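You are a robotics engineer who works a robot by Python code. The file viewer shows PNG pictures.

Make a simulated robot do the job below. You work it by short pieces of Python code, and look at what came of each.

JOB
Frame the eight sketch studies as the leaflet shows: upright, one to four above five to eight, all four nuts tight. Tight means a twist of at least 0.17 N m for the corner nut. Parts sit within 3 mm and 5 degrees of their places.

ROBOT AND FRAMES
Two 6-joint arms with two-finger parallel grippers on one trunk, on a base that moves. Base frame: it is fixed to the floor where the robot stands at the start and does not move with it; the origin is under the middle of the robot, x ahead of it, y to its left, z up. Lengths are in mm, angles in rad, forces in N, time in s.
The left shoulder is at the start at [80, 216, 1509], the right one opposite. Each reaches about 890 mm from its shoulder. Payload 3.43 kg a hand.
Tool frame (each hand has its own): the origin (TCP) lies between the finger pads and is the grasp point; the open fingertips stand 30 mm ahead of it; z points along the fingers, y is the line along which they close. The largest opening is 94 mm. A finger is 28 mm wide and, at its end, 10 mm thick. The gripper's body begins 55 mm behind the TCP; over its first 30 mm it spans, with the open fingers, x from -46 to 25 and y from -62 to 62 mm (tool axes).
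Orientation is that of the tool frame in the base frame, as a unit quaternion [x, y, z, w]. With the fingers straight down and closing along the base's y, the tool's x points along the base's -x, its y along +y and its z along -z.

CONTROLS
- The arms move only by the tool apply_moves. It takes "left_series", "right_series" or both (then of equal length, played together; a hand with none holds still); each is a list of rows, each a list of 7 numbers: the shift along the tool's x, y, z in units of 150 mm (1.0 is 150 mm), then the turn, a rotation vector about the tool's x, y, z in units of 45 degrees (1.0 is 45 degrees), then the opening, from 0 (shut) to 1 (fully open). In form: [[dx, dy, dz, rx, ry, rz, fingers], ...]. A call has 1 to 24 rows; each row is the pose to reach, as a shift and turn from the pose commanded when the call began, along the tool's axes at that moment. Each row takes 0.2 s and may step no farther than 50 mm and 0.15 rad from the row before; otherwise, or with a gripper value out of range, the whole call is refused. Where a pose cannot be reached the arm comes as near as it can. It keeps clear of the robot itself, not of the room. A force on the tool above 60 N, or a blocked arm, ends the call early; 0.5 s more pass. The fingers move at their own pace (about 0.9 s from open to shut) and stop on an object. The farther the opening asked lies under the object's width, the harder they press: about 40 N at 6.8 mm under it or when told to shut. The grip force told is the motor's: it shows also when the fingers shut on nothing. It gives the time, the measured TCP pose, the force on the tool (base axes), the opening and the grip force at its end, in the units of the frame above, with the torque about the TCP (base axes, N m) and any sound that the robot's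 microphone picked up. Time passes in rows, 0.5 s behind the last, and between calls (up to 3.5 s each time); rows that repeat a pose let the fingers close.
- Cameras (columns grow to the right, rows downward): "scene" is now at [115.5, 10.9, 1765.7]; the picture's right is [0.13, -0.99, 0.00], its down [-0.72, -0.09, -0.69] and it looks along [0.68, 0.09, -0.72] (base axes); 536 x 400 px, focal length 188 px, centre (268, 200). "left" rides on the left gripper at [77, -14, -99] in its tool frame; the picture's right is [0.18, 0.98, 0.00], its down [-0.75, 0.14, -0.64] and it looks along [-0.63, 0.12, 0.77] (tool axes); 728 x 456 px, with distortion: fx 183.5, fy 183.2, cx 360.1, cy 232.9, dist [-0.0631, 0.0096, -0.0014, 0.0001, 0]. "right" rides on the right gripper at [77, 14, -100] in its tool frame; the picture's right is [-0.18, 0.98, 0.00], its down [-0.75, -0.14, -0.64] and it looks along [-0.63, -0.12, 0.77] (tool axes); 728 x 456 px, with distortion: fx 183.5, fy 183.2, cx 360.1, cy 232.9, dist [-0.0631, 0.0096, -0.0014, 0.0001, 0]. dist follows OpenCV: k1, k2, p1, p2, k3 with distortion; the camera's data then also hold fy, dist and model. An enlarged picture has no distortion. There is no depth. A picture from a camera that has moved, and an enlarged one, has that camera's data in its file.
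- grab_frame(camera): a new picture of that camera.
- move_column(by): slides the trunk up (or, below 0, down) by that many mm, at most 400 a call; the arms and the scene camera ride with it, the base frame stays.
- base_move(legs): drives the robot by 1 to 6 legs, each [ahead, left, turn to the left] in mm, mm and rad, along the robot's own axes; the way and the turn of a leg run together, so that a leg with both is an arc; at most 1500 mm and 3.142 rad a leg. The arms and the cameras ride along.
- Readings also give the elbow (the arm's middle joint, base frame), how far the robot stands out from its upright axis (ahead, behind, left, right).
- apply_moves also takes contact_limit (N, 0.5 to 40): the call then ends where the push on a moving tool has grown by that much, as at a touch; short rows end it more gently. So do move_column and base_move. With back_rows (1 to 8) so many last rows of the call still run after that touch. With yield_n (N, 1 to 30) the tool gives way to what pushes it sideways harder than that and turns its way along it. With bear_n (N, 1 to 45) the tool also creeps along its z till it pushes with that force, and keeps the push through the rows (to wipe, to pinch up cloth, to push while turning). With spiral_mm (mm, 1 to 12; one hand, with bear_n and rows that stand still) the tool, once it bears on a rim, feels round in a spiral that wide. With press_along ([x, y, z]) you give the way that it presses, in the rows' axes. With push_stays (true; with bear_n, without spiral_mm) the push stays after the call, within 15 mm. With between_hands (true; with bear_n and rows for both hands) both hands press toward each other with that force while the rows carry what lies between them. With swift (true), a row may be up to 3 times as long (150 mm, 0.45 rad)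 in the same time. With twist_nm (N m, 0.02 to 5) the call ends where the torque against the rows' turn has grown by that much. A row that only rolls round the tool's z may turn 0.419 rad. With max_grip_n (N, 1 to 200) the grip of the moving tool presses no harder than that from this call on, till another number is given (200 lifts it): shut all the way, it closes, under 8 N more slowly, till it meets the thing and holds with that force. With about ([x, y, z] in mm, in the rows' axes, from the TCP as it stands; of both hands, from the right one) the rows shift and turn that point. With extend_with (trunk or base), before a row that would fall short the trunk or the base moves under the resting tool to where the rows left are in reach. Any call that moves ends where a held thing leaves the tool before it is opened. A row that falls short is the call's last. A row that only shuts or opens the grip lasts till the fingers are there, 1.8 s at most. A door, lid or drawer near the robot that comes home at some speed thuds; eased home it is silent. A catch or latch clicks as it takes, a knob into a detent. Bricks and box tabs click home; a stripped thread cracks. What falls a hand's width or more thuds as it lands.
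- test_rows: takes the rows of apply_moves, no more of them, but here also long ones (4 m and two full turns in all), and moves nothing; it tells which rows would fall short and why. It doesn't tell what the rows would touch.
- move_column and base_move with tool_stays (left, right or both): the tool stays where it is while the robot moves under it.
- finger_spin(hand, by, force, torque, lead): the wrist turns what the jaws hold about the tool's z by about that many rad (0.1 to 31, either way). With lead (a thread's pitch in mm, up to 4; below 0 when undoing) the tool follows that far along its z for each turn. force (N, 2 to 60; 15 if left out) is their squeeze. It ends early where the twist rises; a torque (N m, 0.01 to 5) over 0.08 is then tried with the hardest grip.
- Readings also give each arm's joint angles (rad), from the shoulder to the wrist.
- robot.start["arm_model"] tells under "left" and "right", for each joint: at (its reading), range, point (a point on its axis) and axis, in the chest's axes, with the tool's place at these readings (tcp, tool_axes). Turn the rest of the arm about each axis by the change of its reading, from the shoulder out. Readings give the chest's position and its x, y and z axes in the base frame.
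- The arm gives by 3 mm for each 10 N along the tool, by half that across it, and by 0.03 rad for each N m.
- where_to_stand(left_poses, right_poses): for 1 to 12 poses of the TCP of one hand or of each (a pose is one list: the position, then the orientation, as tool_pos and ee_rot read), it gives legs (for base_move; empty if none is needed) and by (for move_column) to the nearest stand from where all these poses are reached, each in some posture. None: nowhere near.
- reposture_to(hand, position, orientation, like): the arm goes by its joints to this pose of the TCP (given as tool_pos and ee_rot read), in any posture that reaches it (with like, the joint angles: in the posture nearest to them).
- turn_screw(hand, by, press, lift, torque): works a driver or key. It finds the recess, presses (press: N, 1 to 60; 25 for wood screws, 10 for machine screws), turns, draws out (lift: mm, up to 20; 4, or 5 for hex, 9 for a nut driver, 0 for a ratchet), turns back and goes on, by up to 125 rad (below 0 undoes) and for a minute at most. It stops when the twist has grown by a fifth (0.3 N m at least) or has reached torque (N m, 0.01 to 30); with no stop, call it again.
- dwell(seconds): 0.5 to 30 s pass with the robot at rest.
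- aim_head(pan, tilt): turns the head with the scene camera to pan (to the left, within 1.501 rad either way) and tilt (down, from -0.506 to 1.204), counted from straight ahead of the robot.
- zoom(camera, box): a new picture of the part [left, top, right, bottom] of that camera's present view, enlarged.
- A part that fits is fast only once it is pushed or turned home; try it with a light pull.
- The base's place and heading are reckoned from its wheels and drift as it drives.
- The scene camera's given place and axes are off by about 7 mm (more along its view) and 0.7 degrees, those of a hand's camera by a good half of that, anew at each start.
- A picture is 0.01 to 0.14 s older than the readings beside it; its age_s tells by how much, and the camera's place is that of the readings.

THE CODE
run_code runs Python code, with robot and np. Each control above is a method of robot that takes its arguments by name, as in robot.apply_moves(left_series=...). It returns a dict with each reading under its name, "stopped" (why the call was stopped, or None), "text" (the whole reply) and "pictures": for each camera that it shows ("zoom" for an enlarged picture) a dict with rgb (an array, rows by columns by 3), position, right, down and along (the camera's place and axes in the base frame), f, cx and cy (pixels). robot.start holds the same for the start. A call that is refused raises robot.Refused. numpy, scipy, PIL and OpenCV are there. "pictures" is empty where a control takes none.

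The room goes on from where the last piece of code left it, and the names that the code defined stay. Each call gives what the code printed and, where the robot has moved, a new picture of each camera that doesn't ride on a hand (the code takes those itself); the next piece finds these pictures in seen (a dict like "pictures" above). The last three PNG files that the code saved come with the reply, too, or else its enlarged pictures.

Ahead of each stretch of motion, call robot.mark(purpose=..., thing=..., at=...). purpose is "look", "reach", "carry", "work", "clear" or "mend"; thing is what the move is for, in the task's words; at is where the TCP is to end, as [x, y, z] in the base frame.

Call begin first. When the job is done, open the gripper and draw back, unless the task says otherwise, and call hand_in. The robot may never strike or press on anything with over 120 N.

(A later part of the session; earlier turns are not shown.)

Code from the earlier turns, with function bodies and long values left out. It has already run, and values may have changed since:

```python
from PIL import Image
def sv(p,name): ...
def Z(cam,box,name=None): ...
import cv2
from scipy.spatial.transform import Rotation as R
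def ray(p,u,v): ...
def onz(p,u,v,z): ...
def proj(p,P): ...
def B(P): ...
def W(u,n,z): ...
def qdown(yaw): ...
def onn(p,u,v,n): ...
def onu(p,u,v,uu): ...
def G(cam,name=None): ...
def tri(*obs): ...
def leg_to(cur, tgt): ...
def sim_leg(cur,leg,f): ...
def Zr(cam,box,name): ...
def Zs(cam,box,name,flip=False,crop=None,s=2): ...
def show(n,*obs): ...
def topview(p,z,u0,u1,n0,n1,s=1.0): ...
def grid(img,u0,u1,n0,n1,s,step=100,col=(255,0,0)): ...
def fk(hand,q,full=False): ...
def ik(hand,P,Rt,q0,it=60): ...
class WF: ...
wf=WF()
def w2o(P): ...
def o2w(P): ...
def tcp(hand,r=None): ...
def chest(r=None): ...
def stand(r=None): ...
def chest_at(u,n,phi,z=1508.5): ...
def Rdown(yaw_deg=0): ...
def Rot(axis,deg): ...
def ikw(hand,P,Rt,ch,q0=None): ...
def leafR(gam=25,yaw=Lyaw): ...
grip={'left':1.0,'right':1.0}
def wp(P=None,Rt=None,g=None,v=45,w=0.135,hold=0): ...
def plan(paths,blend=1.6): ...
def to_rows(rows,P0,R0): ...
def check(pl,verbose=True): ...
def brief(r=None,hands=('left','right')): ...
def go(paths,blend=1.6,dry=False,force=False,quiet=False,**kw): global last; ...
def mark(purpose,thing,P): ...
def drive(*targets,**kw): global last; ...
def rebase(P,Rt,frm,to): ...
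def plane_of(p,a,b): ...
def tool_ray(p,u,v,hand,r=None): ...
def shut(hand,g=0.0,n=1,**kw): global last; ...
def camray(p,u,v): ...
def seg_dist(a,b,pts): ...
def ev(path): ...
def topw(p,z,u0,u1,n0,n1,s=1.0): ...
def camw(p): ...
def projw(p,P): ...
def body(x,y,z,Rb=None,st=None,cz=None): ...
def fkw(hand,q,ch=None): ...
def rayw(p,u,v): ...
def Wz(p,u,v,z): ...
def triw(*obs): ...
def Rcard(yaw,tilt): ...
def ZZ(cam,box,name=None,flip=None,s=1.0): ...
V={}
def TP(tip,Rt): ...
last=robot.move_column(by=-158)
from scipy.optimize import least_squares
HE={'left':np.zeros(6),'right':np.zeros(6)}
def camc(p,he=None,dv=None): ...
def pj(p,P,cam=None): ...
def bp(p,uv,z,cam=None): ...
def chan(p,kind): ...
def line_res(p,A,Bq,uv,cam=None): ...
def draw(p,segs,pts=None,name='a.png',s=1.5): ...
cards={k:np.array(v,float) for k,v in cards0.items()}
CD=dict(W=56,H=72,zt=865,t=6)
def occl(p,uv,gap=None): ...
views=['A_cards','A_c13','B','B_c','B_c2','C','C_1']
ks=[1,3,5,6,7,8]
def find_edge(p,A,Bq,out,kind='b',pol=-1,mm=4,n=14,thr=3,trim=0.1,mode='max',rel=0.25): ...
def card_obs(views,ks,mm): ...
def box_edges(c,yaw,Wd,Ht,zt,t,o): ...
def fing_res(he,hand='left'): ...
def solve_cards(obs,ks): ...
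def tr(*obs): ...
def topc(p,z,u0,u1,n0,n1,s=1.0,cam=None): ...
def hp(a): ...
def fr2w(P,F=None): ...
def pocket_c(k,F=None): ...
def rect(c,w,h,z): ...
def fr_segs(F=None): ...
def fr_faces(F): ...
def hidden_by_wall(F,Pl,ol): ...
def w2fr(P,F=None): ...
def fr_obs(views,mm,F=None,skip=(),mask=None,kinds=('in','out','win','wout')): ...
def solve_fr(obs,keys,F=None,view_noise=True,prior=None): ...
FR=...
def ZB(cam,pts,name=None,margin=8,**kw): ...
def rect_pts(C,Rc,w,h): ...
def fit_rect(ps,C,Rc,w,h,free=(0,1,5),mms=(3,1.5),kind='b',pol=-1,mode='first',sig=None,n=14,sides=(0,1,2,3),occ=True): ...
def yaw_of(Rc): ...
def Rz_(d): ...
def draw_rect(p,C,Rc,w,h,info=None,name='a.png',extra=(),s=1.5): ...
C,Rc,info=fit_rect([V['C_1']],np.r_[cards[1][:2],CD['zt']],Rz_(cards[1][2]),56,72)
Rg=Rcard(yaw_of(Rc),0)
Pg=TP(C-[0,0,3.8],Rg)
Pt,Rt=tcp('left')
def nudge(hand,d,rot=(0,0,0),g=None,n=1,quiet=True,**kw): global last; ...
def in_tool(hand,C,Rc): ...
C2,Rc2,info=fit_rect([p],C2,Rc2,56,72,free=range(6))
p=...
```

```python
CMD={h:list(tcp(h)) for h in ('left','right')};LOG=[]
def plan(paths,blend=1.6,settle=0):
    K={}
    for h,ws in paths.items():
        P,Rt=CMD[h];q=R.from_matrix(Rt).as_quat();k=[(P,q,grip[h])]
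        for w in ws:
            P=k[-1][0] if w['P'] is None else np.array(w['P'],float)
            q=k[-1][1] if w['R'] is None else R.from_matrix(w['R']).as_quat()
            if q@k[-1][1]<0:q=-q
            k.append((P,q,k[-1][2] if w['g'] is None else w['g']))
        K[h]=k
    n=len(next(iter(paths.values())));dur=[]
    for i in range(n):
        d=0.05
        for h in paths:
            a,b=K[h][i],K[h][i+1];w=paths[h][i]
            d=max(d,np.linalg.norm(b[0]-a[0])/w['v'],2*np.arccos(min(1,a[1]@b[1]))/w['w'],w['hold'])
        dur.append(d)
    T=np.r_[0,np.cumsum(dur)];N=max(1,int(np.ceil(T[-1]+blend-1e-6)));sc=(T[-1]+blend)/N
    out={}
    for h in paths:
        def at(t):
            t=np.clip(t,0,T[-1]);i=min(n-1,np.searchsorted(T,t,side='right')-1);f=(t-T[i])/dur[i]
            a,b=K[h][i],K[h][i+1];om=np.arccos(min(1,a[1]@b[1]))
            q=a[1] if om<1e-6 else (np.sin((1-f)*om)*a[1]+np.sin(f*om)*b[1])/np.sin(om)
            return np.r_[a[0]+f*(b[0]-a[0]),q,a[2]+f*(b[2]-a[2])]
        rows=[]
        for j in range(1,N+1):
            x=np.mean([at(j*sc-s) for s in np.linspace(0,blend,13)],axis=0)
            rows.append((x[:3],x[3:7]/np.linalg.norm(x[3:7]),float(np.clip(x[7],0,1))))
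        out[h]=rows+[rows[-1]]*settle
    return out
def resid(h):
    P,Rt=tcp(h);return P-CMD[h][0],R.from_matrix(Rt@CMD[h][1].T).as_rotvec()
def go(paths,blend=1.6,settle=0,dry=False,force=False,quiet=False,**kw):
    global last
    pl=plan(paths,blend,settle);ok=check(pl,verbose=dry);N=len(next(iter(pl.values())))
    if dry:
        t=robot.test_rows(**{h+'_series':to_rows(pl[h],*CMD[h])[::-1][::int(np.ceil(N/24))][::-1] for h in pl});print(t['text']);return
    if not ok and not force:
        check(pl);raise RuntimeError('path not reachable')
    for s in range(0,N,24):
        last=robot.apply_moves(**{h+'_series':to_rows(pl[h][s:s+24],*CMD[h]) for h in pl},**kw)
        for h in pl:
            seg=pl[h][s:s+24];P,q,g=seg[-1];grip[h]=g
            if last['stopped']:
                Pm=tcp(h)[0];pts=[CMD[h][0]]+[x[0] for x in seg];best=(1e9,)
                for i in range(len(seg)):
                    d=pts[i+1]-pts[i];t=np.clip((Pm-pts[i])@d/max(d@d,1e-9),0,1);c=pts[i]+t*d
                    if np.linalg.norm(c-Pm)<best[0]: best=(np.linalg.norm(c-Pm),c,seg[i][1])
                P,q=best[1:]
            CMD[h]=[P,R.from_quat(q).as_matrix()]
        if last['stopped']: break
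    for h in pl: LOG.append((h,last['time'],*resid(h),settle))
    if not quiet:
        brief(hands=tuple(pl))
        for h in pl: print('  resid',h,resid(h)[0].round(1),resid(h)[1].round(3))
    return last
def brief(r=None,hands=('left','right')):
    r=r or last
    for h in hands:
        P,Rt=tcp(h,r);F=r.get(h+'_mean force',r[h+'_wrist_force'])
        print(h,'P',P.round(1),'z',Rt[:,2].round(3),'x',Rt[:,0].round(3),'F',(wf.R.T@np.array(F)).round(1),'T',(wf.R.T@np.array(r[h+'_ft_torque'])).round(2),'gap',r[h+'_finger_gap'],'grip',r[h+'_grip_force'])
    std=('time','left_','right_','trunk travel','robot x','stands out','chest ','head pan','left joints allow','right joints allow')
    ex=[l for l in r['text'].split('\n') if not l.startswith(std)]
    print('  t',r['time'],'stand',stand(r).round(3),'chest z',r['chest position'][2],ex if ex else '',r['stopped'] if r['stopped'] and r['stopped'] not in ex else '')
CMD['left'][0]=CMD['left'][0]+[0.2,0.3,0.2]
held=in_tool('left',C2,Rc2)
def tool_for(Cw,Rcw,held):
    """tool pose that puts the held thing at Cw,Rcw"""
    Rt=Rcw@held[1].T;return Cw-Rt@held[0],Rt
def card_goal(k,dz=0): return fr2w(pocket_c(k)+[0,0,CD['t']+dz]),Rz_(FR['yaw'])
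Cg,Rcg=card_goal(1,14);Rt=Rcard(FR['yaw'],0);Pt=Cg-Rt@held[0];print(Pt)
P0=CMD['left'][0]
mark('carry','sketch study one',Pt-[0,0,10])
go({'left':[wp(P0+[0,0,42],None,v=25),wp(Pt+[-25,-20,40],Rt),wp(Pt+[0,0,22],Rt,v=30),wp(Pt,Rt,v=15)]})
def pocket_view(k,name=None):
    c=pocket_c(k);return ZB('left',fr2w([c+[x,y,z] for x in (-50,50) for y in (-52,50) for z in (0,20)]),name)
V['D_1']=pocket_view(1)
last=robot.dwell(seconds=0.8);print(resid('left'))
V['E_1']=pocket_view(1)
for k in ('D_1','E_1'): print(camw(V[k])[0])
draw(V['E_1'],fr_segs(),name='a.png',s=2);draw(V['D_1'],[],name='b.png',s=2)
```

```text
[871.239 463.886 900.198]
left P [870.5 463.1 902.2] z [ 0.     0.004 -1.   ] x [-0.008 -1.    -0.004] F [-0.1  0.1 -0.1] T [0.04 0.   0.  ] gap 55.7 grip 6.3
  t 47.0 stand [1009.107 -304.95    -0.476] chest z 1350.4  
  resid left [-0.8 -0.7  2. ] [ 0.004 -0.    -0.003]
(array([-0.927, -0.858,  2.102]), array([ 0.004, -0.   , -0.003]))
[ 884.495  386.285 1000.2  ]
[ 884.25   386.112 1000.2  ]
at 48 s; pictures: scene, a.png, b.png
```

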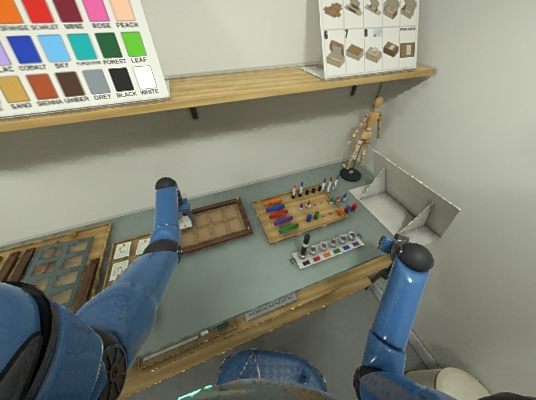

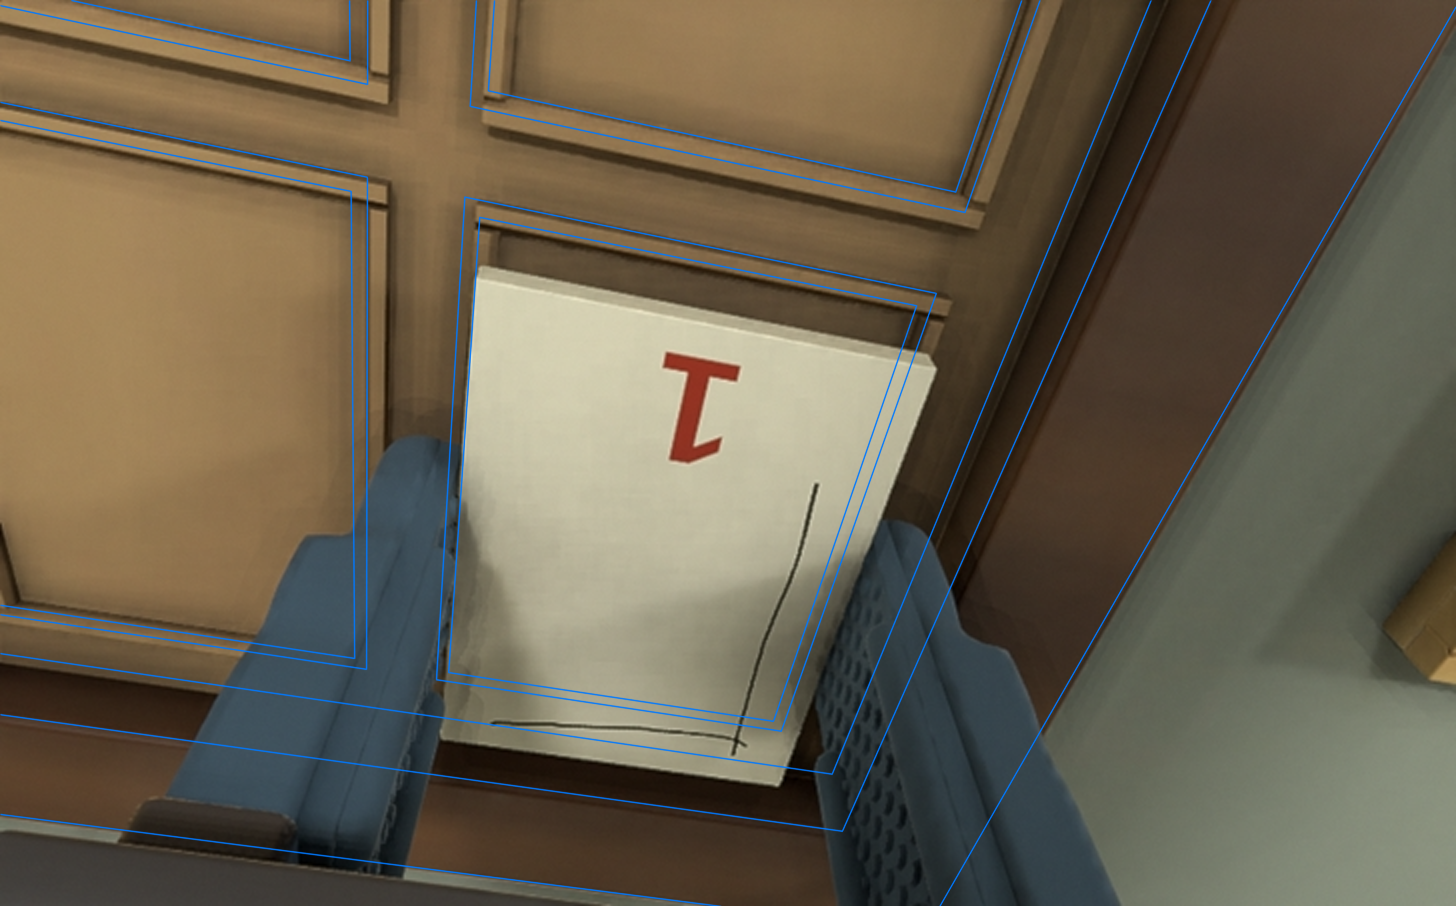

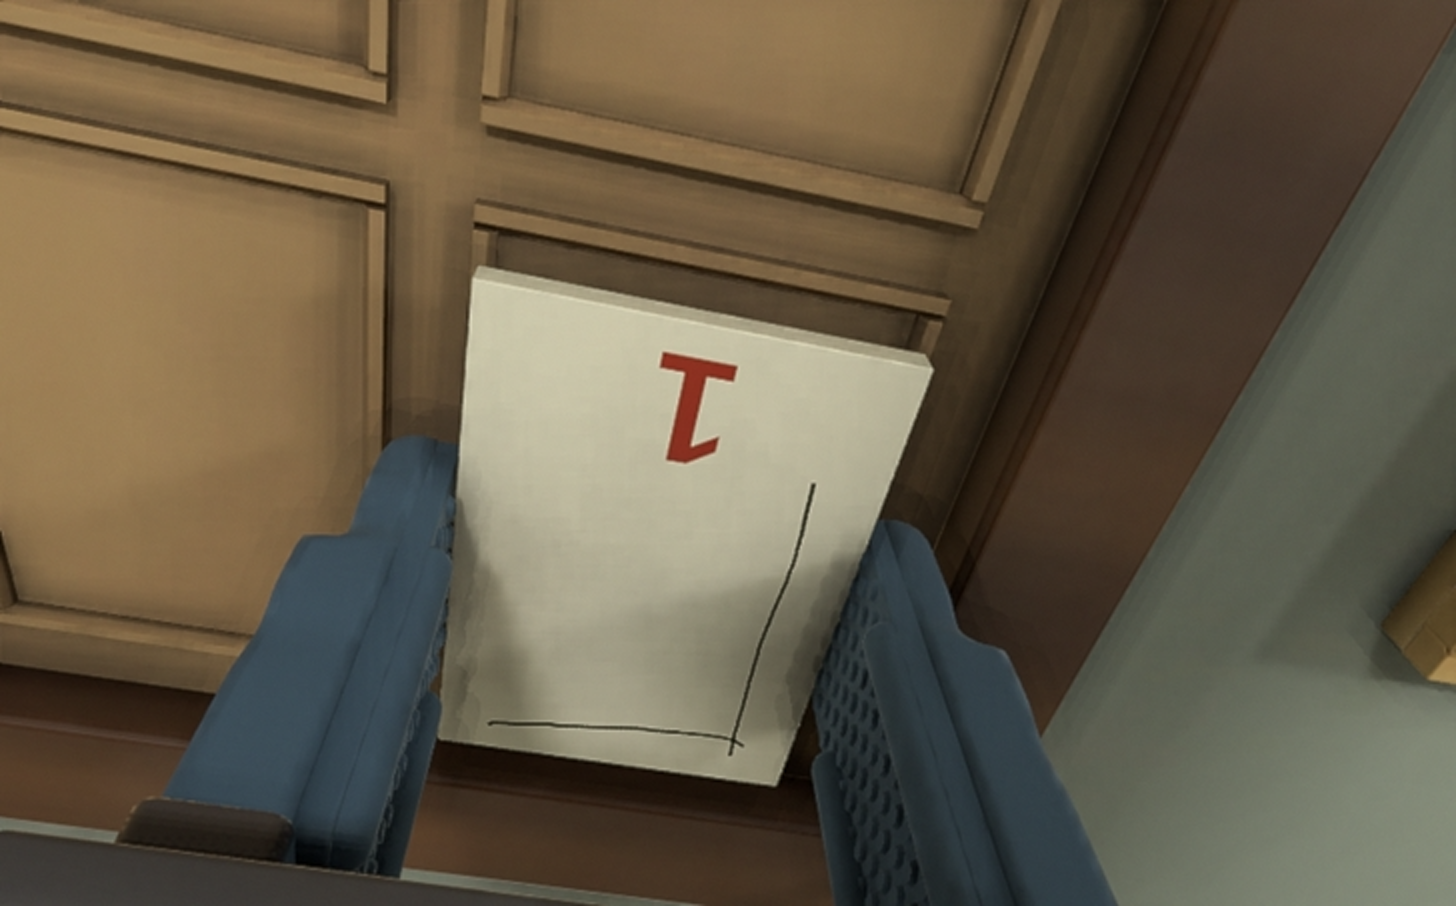

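```python
p=V['E_1']
pts={'p1 near out R':(476,203),'p1 near out L':(950,301),'p1 near in L':(947,317),'p1 near in R':(474,222),'p5 far out R':(481,124),'p5 far out L':(977,228),'p5 far in L':(982,211),'p5 far in R':(483,107),'p2 near out L':(387,184),'p2 near in L':(387,204),'p6 far out L':(389,103),'p1 Rrib in':(494,235),'p1 Lrib in':(925,320),'p5 Rrib in':(503,98),'p5 Lrib in':(970,200)}
for z in (860,861):
    print(z,{k:tuple(bp(p,(np.array(v)+.5)/2-.5,z)[:2].round(1)) for k,v in pts.items()})
V['E_w']=ZB('left',fr2w([[x,y,0] for x in (-160,0) for y in (-60,90)]),'a.png',s=2)
V['E_c']=ZB('left',fr2w([[x,y,3] for x in (-90,-65) for y in (-12,18)]),'b.png',s=1.5)
V['E_d']=ZB('left',fr2w([[x,y,3] for x in (-155,-130) for y in (-12,18)]),'c.png',s=1.5)
```

```text
860 {'p1 near out R': (np.float64(900.0), np.float64(423.6)), 'p1 near out L': (np.float64(836.8), np.float64(424.1)), 'p1 near in L': (np.float64(836.5), np.float64(426.2)), 'p1 near in R': (np.float64(900.1), np.float64(425.9)), 'p5 far out R': (np.float64(900.0), np.float64(414.8)), 'p5 far out L': (np.float64(836.7), np.float64(414.9)), 'p5 far in L': (np.float64(836.9), np.float64(412.9)), 'p5 far in R': (np.float64(899.9), np.float64(412.9)), 'p2 near out L': (np.float64(911.1), np.float64(423.5)), 'p2 near in L': (np.float64(911.1), np.float64(425.8)), 'p6 far out L': (np.float64(911.0), np.float64(414.6)), 'p1 Rrib in': (np.float64(897.5), np.float64(427.0)), 'p1 Lrib in': (np.float64(839.3), np.float64(427.1)), 'p5 Rrib in': (np.float64(897.6), np.float64(411.6)), 'p5 Lrib in': (np.float64(838.9), np.float64(412.0))}
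861 {'p1 near out R': (np.float64(899.9), np.float64(423.4)), 'p1 near out L': (np.float64(837.2), np.float64(423.9)), 'p1 near in L': (np.float64(836.8), np.float64(425.9)), 'p1 near in R': (np.float64(900.0), np.float64(425.6)), 'p5 far out R': (np.float64(899.9), np.float64(414.6)), 'p5 far out L': (np.float64(837.1), np.float64(414.7)), 'p5 far in L': (np.float64(837.2), np.float64(412.7)), 'p5 far in R': (np.float64(899.8), np.float64(412.7)), 'p2 near out L': (np.float64(910.9), np.float64(423.2)), 'p2 near in L': (np.float64(910.9), np.float64(425.5)), 'p6 far out L': (np.float64(910.8), np.float64(414.4)), 'p1 Rrib in': (np.float64(897.4), np.float64(426.7)), 'p1 Lrib in': (np.float64(839.6), np.float64(426.8)), 'p5 Rrib in': (np.float64(897.5), np.float64(411.4)), 'p5 Lrib in': (np.float64(839.2), np.float64(411.8))}
at 48 s; pictures: a.png, b.png, c.png
```

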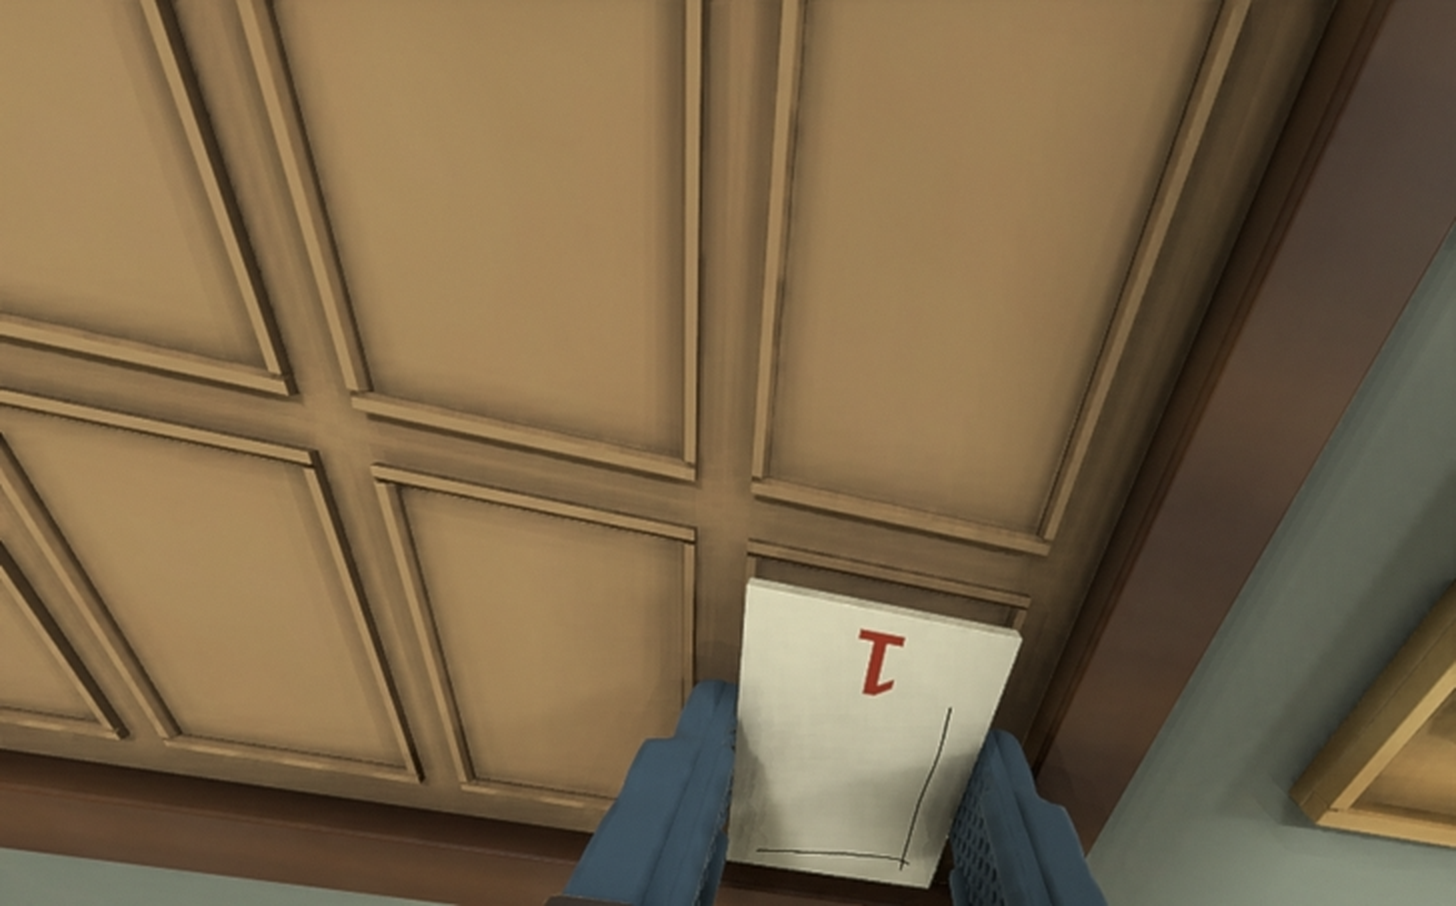

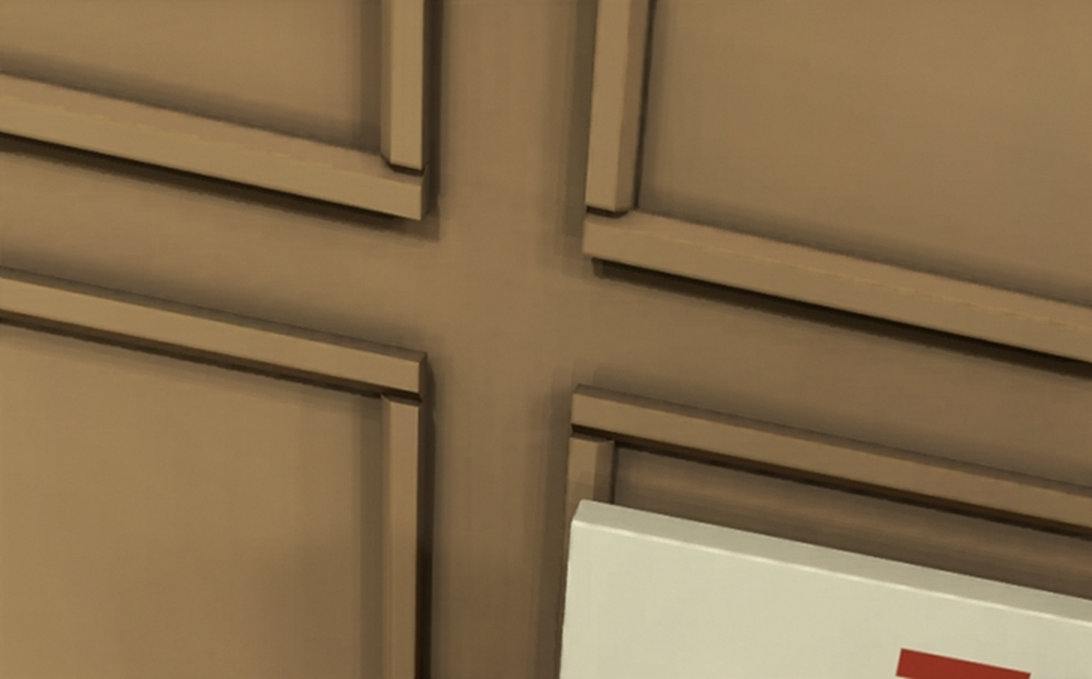

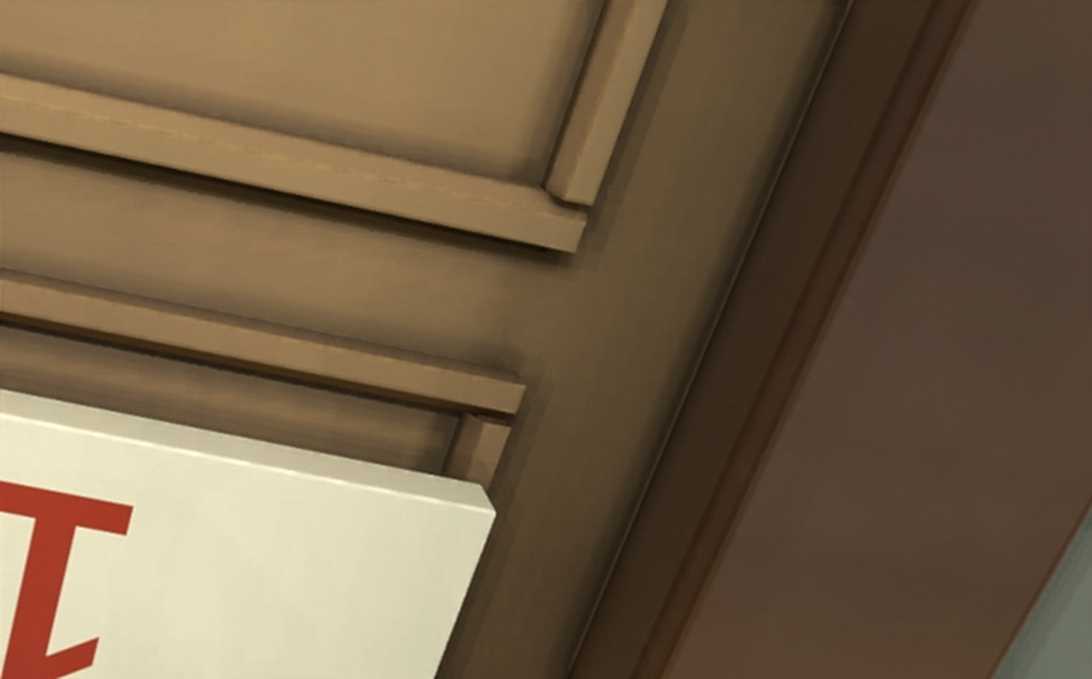

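```python
FR.update(wi=59,hi=75,rw=2,rh=3.3,zf=857.3,u=979.5,n=418.7,yaw=-0.35)
placed={}
def poly_mask(p,polys,dil=5):
    m=np.zeros(p['rgb'].shape[:2],np.uint8)
    for c in polys: cv2.fillConvexPoly(m,cv2.convexHull(np.clip(pj(p,c),-5000,5000).astype(np.int32)),1)
    m=cv2.dilate(m,np.ones((dil,dil),np.uint8))
    return lambda uv: m[np.clip(uv[:,1].astype(int),0,m.shape[0]-1),np.clip(uv[:,0].astype(int),0,m.shape[1]-1)]>0
def slab(C,Rc,w,h,t): c=rect_pts(C,Rc,w,h);return np.vstack([c,c-Rc[:,2]*t])
def fit_board(ps,hide=(),F=None,keys=('u','n','yaw','zf'),mms=(2.5,1.0),near=None,rad=130,zsig=1.0):
    F=dict(F or FR);F0=dict(F)
    for mm in mms:
        obs=[];fs=fr_faces(F)
        for p in ps:
            ol=w2fr(camc(p)[0],F);msk=poly_mask(p,list(hide)+[slab(*card_goal(k),57,73,5) for k in placed])
            for j,(a,b,nv,zb,kind) in enumerate(fs):
                if kind[0] not in('in','out'): continue
                m=(a+b)/2;e=ol-m
                if near is not None and np.linalg.norm(m[:2]-near[:2])>rad: continue
                if e@nv>(-0.2 if kind[0]=='in' else 0.1)*e[2] or hidden_by_wall(F,m,ol): continue
                if kind[0]=='in' and kind[1] in placed: continue
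                nw=fr2w(nv,F)-fr2w([0,0,0],F)
                uv=find_edge(p,fr2w(a,F),fr2w(b,F),nw,'g',-1,mm,n=10,thr=2.0,trim=0.08)
                if len(uv): uv=uv[~occl(p,uv)]
                if len(uv): uv=uv[~msk(uv)]
                if len(uv)>=2: obs.append((p,j,uv))
        def f(x):
            G_=dict(F);G_.update(zip(keys,x));fs=fr_faces(G_)
            e=np.concatenate([line_res(p,fr2w(fs[j][0],G_),fr2w(fs[j][1],G_),uv) for p,j,uv in obs])/0.8
            return np.r_[np.sign(e)*np.sqrt(np.log1p(e*e)),(G_['zf']-F0['zf'])/zsig,(G_['yaw']-F0['yaw'])/0.5]
        s=least_squares(f,[F[k] for k in keys]);F.update(zip(keys,map(float,s.x)))
    e=np.abs(s.fun[:-2])*0.8
    return F,dict(n=len(e),edges=len(obs),med=round(float(np.median(e)),2),bad=int((e>1).sum()),pts=[(p,uv) for p,j,uv in obs])
def fmt(F,keys=('u','n','yaw','zf')): return {k:round(F[k],2) for k in keys}
Pt,Rt=tcp('left');Ch,Rh_,ih=fit_rect([V['E_1']],Pt+Rt@held[0],Rt@held[1],56,72,free=range(6));print(Ch,yaw_of(Rh_),Rh_[:,2],in_tool('left',Ch,Rh_)[0],ih['n'],ih['med'])
for ps in (['E_1'],['E_w'],['E_1','E_w']):
    F,inf=fit_board([V[k] for k in ps],[slab(Ch,Rh_,56,72,5)],near=pocket_c(1));print(ps,fmt(F),{k:v for k,v in inf.items() if k!='pts'},fr2w(pocket_c(1),F))
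F2,inf2=fit_board([V[k] for k in ps],[slab(Ch,Rh_,56,72,5)],F=F,keys=('u','n','yaw','zf','wi','hi','rw','pn'),mms=(1,));print(fmt(F2,F2.keys()),inf2['med'])
draw(V['E_w'],fr_segs(F),np.vstack([uv for p,uv in inf['pts'] if p is V['E_w']]),s=2)
```

```text
[869.729 462.878 878.214] -0.6043275396640874 [-0.011 -0.002  1.   ] [ 0.263  0.583 24.085] [(0, 14), (1, 4), (2, 14), (3, 5)] 0.02
['E_1'] {'u': 979.42, 'n': 418.63, 'yaw': -0.25, 'zf': 857.72} {'n': 45, 'edges': 7, 'med': 0.11, 'bad': 0} [868.615 463.121 857.717]
['E_w'] {'u': 979.45, 'n': 418.42, 'yaw': -0.26, 'zf': 857.84} {'n': 92, 'edges': 11, 'med': 0.1, 'bad': 0} [868.656 462.935 857.839]
['E_1', 'E_w'] {'u': 979.45, 'n': 418.53, 'yaw': -0.27, 'zf': 857.82} {'n': 137, 'edges': 18, 'med': 0.19, 'bad': 0} [868.661 463.06  857.82 ]
{'u': 979.44, 'n': 418.56, 'yaw': -0.26, 'zf': 858.04, 'rh': 3.3, 'pu': 74, 'pn': 87.63, 'wi': 59.09, 'hi': 74.76, 'rw': 1.88, 'WW': np.float64(310.99), 'WH': np.float64(188.91), 'wh': np.float64(15.02), 'ww': np.float64(24.9)} 0.12
at 48 s; pictures: a.png
```

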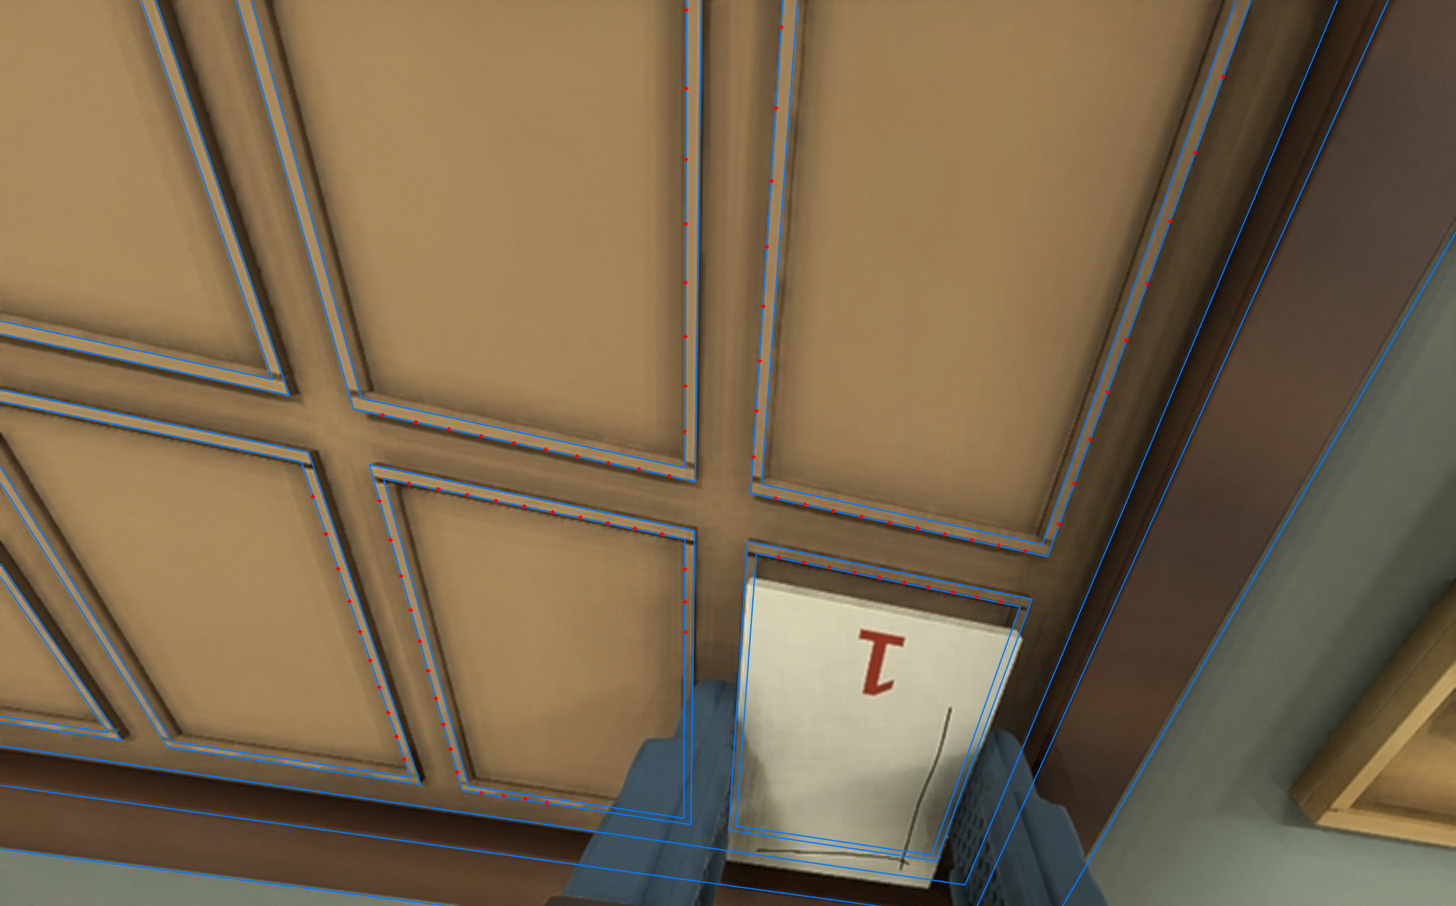

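```python
seenp={}
for k,p in V.items():
    if p.get('cam')=='left':
        o,M=camw(p);P,Rt=p['tool'];seenp[k[0]]=(Rt.T@(o-P),Rt.T@M)
for k,(t,M) in seenp.items(): print(k,t.round(2),R.from_matrix(M@seenp['A'][1].T).as_rotvec().round(4))
def mount_of(r,hand):
    p=r['pictures'][hand];return p
Ms=R.from_matrix(np.array([M for t,M in seenp.values()])).mean().as_matrix();print(Ms.T, np.mean([t for t,M in seenp.values()],0))
# mirror for the right camera
Sx=np.diag([1,-1,1.]);Mr=Sx@Ms@np.diag([-1,1,1.])
MOUNT={'left':(np.array([77.1,-14.2,-99.3]),Ms),'right':(np.array([77.1,14.2,-99.5]),Mr)}
def camc(p,he=None,dv=None):
    if p.get('cam') in HE:
        he=HE[p['cam']] if he is None else he;P,Rt=p['tool'];t,M=MOUNT[p['cam']]
        o=P+Rt@(t+he[:3]);M=Rt@R.from_rotvec(he[3:]).as_matrix()@M
    else: o,M=camw(p)
    if dv is not None: o=o+dv[:3];M=R.from_rotvec(dv[3:]).as_matrix()@M
    return o,M
def ZZ(cam,box,name=None,flip=None,s=1.0):
    r=robot.zoom(camera=cam,box=[int(round(b)) for b in box]);p=r['pictures']['zoom'];o,M=camw(p);p['cam']=cam
    if cam!='scene':
        P,Rt=tcp(cam);t,Mm=MOUNT[cam];R2=M@Mm.T
        Rf=R.from_matrix(np.array([Rt,R2])).mean().as_matrix();p['tool']=((P+o-Rf@t)/2,Rf);p['gap']=last[cam+'_finger_gap']
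    if name:
        a=np.asarray(p['rgb']).astype(np.uint8)
        if flip:a=a[::-1,::-1]
        im=Image.fromarray(a)
        if s!=1: im=im.resize((int(im.width*s),int(im.height*s)),Image.LANCZOS)
        im.save(name)
    return p
for k,p in V.items():
    if p.get('cam')=='left':
        o,M=camw(p);P,Rt=p['tool'];t,Mm=MOUNT['left'];Rf=R.from_matrix(np.array([Rt,M@Mm.T])).mean().as_matrix();p['tool']=((P+o-Rf@t)/2,Rf)
def held_in(p,C,Rc): P,Rt=p['tool'];return Rt.T@(C-P),Rt.T@Rc
CD['zt']=867.7
obs=card_obs(views,ks,2);d,cs,he,dv,md=solve_cards(obs,ks);print(d,he,md,dv,fing_res(he));print(cs)
HE['left']=he;cards.update(cs);CD['zt']=float(d[2])
for k in ('D_1','E_1'):
    P,Rt=V[k]['tool'];Ch,Rh_,ih=fit_rect([V[k]],P+Rt@[.5,0,24],Rt@held[1],56,72,free=range(6));print(held_in(V[k],Ch,Rh_))
    F,inf=fit_board([V[k]],[slab(Ch,Rh_,56,72,5)],near=pocket_c(1));print(fmt(F),inf['med'],Ch,yaw_of(Rh_),w2fr(Ch,F)-pocket_c(1))
```

```text
A [ 77.08 -13.83 -98.96] [0. 0. 0.]
B [ 76.82 -13.9  -99.54] [ 0.001  0.    -0.002]
C [ 78.46 -15.72 -98.71] [-0.002  0.002 -0.001]
D [ 76.3  -14.68 -98.34] [ 0.003  0.002 -0.003]
E [ 76.36 -14.6  -98.24] [ 0.003  0.002 -0.003]
[[ 0.185  0.983  0.   ]
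 [-0.754  0.142 -0.641]
 [-0.63   0.118  0.767]] [ 77.004 -14.543 -98.759]
[ 56.019  71.919 867.324] [ 0.675  0.91   1.151  0.002 -0.005  0.   ] 0.16942856308548773 {'A': array([-0.058,  0.041,  0.443, -0.   ,  0.   , -0.   ]), 'B': array([-0.057, -0.444, -0.261, -0.   ,  0.   ,  0.   ]), 'C': array([ 0.116,  0.404, -0.182,  0.001, -0.001, -0.   ])} [-0.012  0.271  0.431]
{1: array([687.554, 312.546,   2.928]), 3: array([693.355, 395.937, 172.232]), 5: array([687.413, 218.678,  -3.094]), 6: array([607.844, 406.375, 176.811]), 7: array([603.066, 221.399, 176.624]), 8: array([607.544, 312.555,  -2.013])}
(array([ 2.305,  0.   , 23.515]), array([[ 0.006, -1.   , -0.002],
       [-1.   , -0.006,  0.008],
       [-0.008,  0.002, -1.   ]]))
{'u': 980.08, 'n': 416.52, 'yaw': -0.49, 'zf': 857.7} 0.13 [870.757 461.32  878.181] -0.8203907082405347 [ 1.299 -0.134 20.477]
(array([ 2.312, -0.014, 23.494]), array([[ 0.007, -1.   , -0.002],
       [-1.   , -0.007,  0.009],
       [-0.009,  0.002, -1.   ]]))
{'u': 980.03, 'n': 416.5, 'yaw': -0.49, 'zf': 857.67} 0.12 [870.567 461.171 878.252] -0.8396506296818703 [ 1.153 -0.268 20.587]
at 48 s; pictures: none, as the robot has not moved
```

```python
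FR=F;held=held_in(V['E_1'],Ch,Rh_)
def board_offset(k,name=None,held_=None):
    global FR
    p=pocket_view(k);P,Rt=p['tool'];h=held_ or held
    Ch,Rh_,ih=fit_rect([p],P+Rt@h[0],Rt@h[1],56,72,free=range(6))
    F,inf=fit_board([p],[slab(Ch,Rh_,56,72,5)],near=pocket_c(k))
    off=w2fr(Ch,F)-pocket_c(k);dy=(yaw_of(Rh_)-F['yaw']+180)%360-180
    print('card',k,'off',off.round(2),'yaw',round(dy,2),'normal',Rh_[:,2].round(3),'held',held_in(p,Ch,Rh_)[0].round(2),'board',fmt(F),'fit',ih['med'],inf['med'],inf['edges'],inf['bad'])
    if name: draw_rect(p,Ch,Rh_,56,72,None,name,extra=[(fr2w(a,F),fr2w(b,F)) for a,b,_ in rect(pocket_c(k),63,79,F['rh'])],s=1.3)
    return off,dy,F,p,Ch,Rh_
go({'left':[wp(CMD['left'][0]+[-1.4,0.3,-9.5],Rz_(0.35)@CMD['left'][1],v=6)]},blend=1)
off,dy,F,p,Ch,Rh_=board_offset(1,'a.png')
```

```text
left P [868.6 462.7 894.9] z [-0.001  0.003 -1.   ] x [-0.004 -1.    -0.003] F [ 0.  -1.6  4.3] T [-0.09  0.05 -0.01] gap 55.3 grip 6.4
  t 48.7 stand [1009.025 -305.007   -0.476] chest z 1350.4  
  resid left [-1.2 -1.5  4.2] [ 0.003  0.001 -0.005]
card 1 off [ 0.05 -0.39 13.2 ] yaw -0.3 normal [-0.008 -0.001  1.   ] held [ 2.3   0.   23.53] board {'u': 979.93, 'n': 416.34, 'yaw': -0.38, 'zf': 857.51} fit 0.03 0.15 8 0
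at 49 s; pictures: scene, a.png
```

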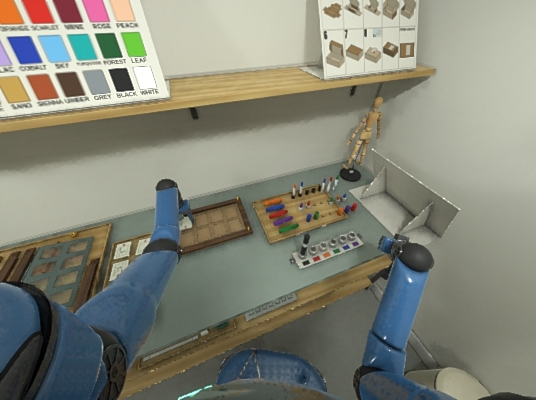

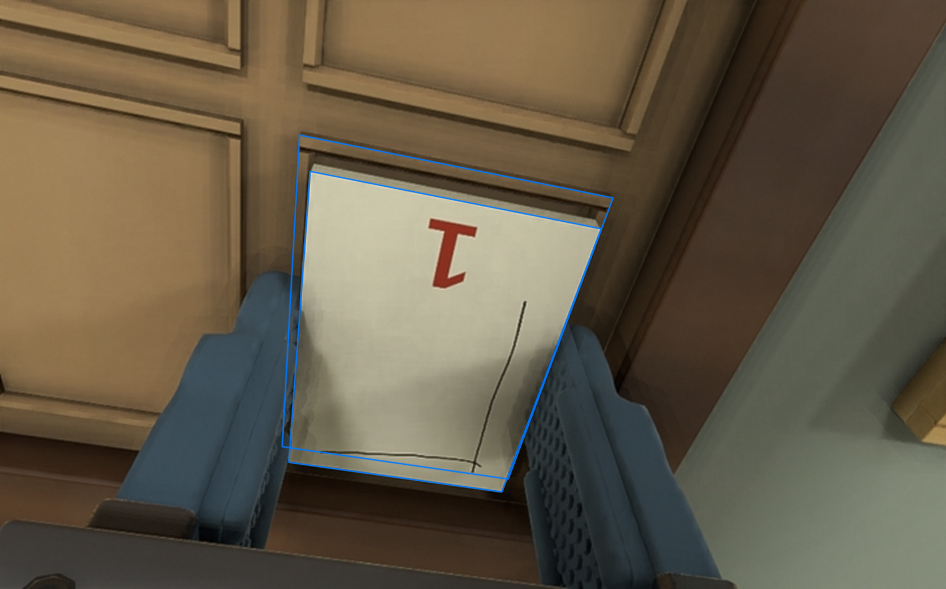

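```python
HE['left'][2]-=3.5;FR=F;FR['zf']+=3.5;CD['zt']+=3.5
mark('clear','sketch study one',CMD['left'][0]+[0,0,40])
shut('left',0.65)
def check_card(k,name=None):
    p=pocket_view(k);C0,R0=card_goal(k)
    Cc,Rcc,ih=fit_rect([p],C0,R0,56,72,free=range(6),sig=[5,5,5,.1,.1,.1])
    F,inf=fit_board([p],[slab(Cc,Rcc,56,72,5)],near=pocket_c(k))
    off=w2fr(Cc,F)-pocket_c(k)
    print('card',k,'lies at',off.round(2),'yaw',round(yaw_of(Rcc)-F['yaw'],2),'normal',Rcc[:,2].round(3),'board',fmt(F),'fit',ih['med'],inf['med'],inf['edges'])
    if name: draw(p,[],None,name,1.3)
    return off,Rcc[:,2],F
off,nz,F=check_card(1,'a.png')
```

```text
left P [868.7 462.9 894.9] z [ 0.001  0.002 -1.   ] x [-0.004 -1.    -0.002] F [-0.  -0.1  1.2] T [-0.02  0.02 -0.02] gap 61.8 grip 0.0
  t 49.9 stand [1009.107 -304.95    -0.476] chest z 1349.6  
card 1 lies at [ 0.11 -0.27  5.35] yaw -0.32 normal [-0.001  0.003  1.   ] board {'u': 980.36, 'n': 416.61, 'yaw': -0.33, 'zf': 860.86} fit 0.04 0.11 9
at 50 s; pictures: scene, a.png
```

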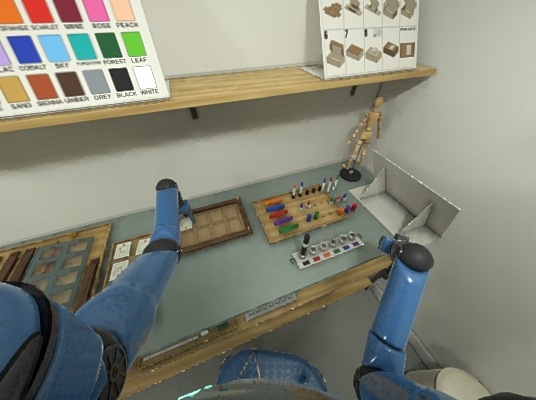

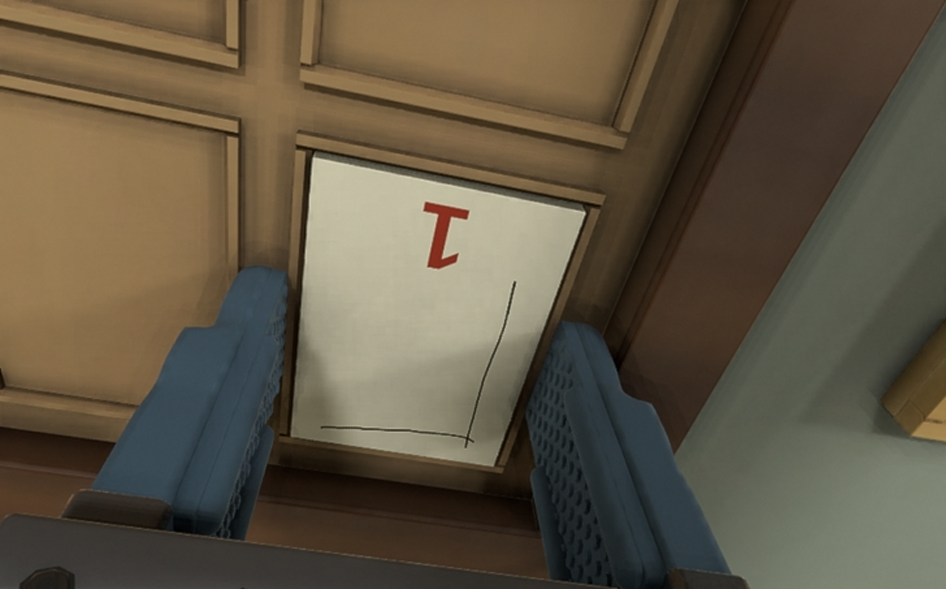

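```python
placed[1]=off;FR=F;FR['rh']=3.1;FR['zf']+=0.2;CD['t']=5.0
cards[2]=np.array([692.3,111.3,-6]);cards[4]=np.array([605.3,122.3,2])
_plan=plan
def go(paths,blend=1.6,settle=0,dry=False,force=False,quiet=False,pre=None,post=None,**kw):
    global last
    g0=dict(grip)
    if pre: grip.update(pre)
    pl=plan(paths,blend,settle);grip.update(g0)
    for h in pl:
        if pre: pl[h]=[(CMD[h][0],R.from_matrix(CMD[h][1]).as_quat(),pre.get(h,grip[h]))]+pl[h]
        if post: pl[h]=pl[h]+[(pl[h][-1][0],pl[h][-1][1],post.get(h,pl[h][-1][2]))]
    ok=check(pl,verbose=dry);N=len(next(iter(pl.values())))
    if dry:
        t=robot.test_rows(**{h+'_series':to_rows(pl[h],*CMD[h])[::-1][::int(np.ceil(N/24))][::-1] for h in pl});print(t['text']);return
    if not ok and not force:
        check(pl);raise RuntimeError('path not reachable')
    for s in range(0,N,24):
        last=robot.apply_moves(**{h+'_series':to_rows(pl[h][s:s+24],*CMD[h]) for h in pl},**kw)
        for h in pl:
            seg=pl[h][s:s+24];P,q,g=seg[-1];grip[h]=g
            if last['stopped']:
                Pm=tcp(h)[0];pts=[CMD[h][0]]+[x[0] for x in seg];best=(1e9,)
                for i in range(len(seg)):
                    d=pts[i+1]-pts[i];t=np.clip((Pm-pts[i])@d/max(d@d,1e-9),0,1);c=pts[i]+t*d
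                    if np.linalg.norm(c-Pm)<best[0]: best=(np.linalg.norm(c-Pm),c,seg[i][1],seg[i][2])
                P,q,grip[h]=best[1:]
            CMD[h]=[P,R.from_quat(q).as_matrix()]
        if last['stopped']: break
    for h in pl: LOG.append((h,last['time'],*resid(h),settle))
    if not quiet:
        brief(hands=tuple(pl))
        for h in pl: print('  resid',h,resid(h)[0].round(1),resid(h)[1].round(3),N,'rows')
    return last
CMD['left'][0]=CMD['left'][0]+[-0.6,-0.9,1.5]
ch=chest()
for k in range(2,9):
    u,n,y=cards[k]
    for tl in (0,6,10):
        if abs(y)>90 and tl: continue
        o=[]
        for (P,yy) in ((np.array([u,n,866.]),y),(fr2w(pocket_c(k)+[0,0,3]),0)):
            for dz in (0,32):
                Rt=Rcard(yy,tl);q0=[0.8,0.6,0,1.2,0,-1.8,2.3 if abs(yy)>90 else 0]
                q,e,pts=ikw('left',P+[0,0,dz]-30*Rt[:,2],Rt,ch,q0);o.append(f'e{e:3.0f} q4 {q[3]:.2f} q6 {q[5]:.2f} q7 {q[6]:.1f}')
        print(k,tl,' | '.join(o))
```

```text
2 0 e 14 q4 2.16 q6 -2.01 q7 -0.7 | e 48 q4 2.24 q6 -2.01 q7 -0.7 | e  0 q4 0.82 q6 -1.61 q7 0.1 | e  0 q4 0.93 q6 -1.72 q7 0.1
2 6 e  0 q4 2.21 q6 -1.97 q7 -0.7 | e 23 q4 2.28 q6 -2.01 q7 -0.7 | e  0 q4 1.01 q6 -1.60 q7 0.1 | e  0 q4 1.10 q6 -1.69 q7 0.1
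2 10 e  0 q4 2.23 q6 -1.91 q7 -0.7 | e  5 q4 2.30 q6 -2.01 q7 -0.7 | e  0 q4 1.11 q6 -1.57 q7 0.2 | e  0 q4 1.19 q6 -1.66 q7 0.1
3 0 e  0 q4 1.16 q6 -1.77 q7 2.7 | e  0 q4 1.23 q6 -1.86 q7 2.7 | e  0 q4 0.67 q6 -1.54 q7 0.3 | e  0 q4 0.80 q6 -1.66 q7 0.3
4 0 e  9 q4 1.97 q6 -2.01 q7 -0.7 | e 40 q4 2.04 q6 -2.01 q7 -0.7 | e 15 q4 0.22 q6 -1.29 q7 0.4 | e  0 q4 0.51 q6 -1.51 q7 0.4
4 6 e  0 q4 2.02 q6 -1.97 q7 -0.8 | e 19 q4 2.09 q6 -2.01 q7 -0.7 | e  0 q4 0.66 q6 -1.44 q7 0.4 | e  0 q4 0.80 q6 -1.56 q7 0.4
4 10 e  0 q4 2.05 q6 -1.92 q7 -0.8 | e  4 q4 2.12 q6 -2.01 q7 -0.8 | e  0 q4 0.81 q6 -1.44 q7 0.4 | e  0 q4 0.92 q6 -1.55 q7 0.4
5 0 e  3 q4 1.87 q6 -2.01 q7 -0.5 | e 32 q4 1.93 q6 -2.01 q7 -0.5 | e  0 q4 1.40 q6 -1.87 q7 0.0 | e  0 q4 1.47 q6 -1.96 q7 0.0
5 6 e  0 q4 1.93 q6 -1.94 q7 -0.5 | e  9 q4 2.00 q6 -2.01 q7 -0.5 | e  0 q4 1.51 q6 -1.80 q7 0.0 | e  0 q4 1.58 q6 -1.89 q7 0.0
5 10 e  0 q4 1.97 q6 -1.88 q7 -0.5 | e  0 q4 2.04 q6 -1.98 q7 -0.5 | e  0 q4 1.57 q6 -1.75 q7 0.0 | e  0 q4 1.64 q6 -1.84 q7 0.0
6 0 e  0 q4 0.88 q6 -1.64 q7 2.7 | e  0 q4 0.98 q6 -1.74 q7 2.7 | e  0 q4 1.37 q6 -1.85 q7 0.2 | e  0 q4 1.44 q6 -1.94 q7 0.2
7 0 e  0 q4 1.70 q6 -1.97 q7 2.5 | e 17 q4 1.77 q6 -2.01 q7 2.5 | e  0 q4 1.29 q6 -1.82 q7 0.3 | e  0 q4 1.36 q6 -1.91 q7 0.3
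8 0 e  0 q4 1.39 q6 -1.86 q7 -0.5 | e  0 q4 1.46 q6 -1.95 q7 -0.5 | e  0 q4 1.14 q6 -1.76 q7 0.4 | e  0 q4 1.22 q6 -1.85 q7 0.4
8 6 e  0 q4 1.48 q6 -1.81 q7 -0.6 | e  0 q4 1.55 q6 -1.90 q7 -0.5 | e  0 q4 1.26 q6 -1.71 q7 0.4 | e  0 q4 1.34 q6 -1.80 q7 0.4
8 10 e  0 q4 1.53 q6 -1.76 q7 -0.6 | e  0 q4 1.60 q6 -1.85 q7 -0.6 | e  0 q4 1.33 q6 -1.67 q7 0.4 | e  0 q4 1.40 q6 -1.76 q7 0.4
at 50 s; pictures: none, as the robot has not moved
```

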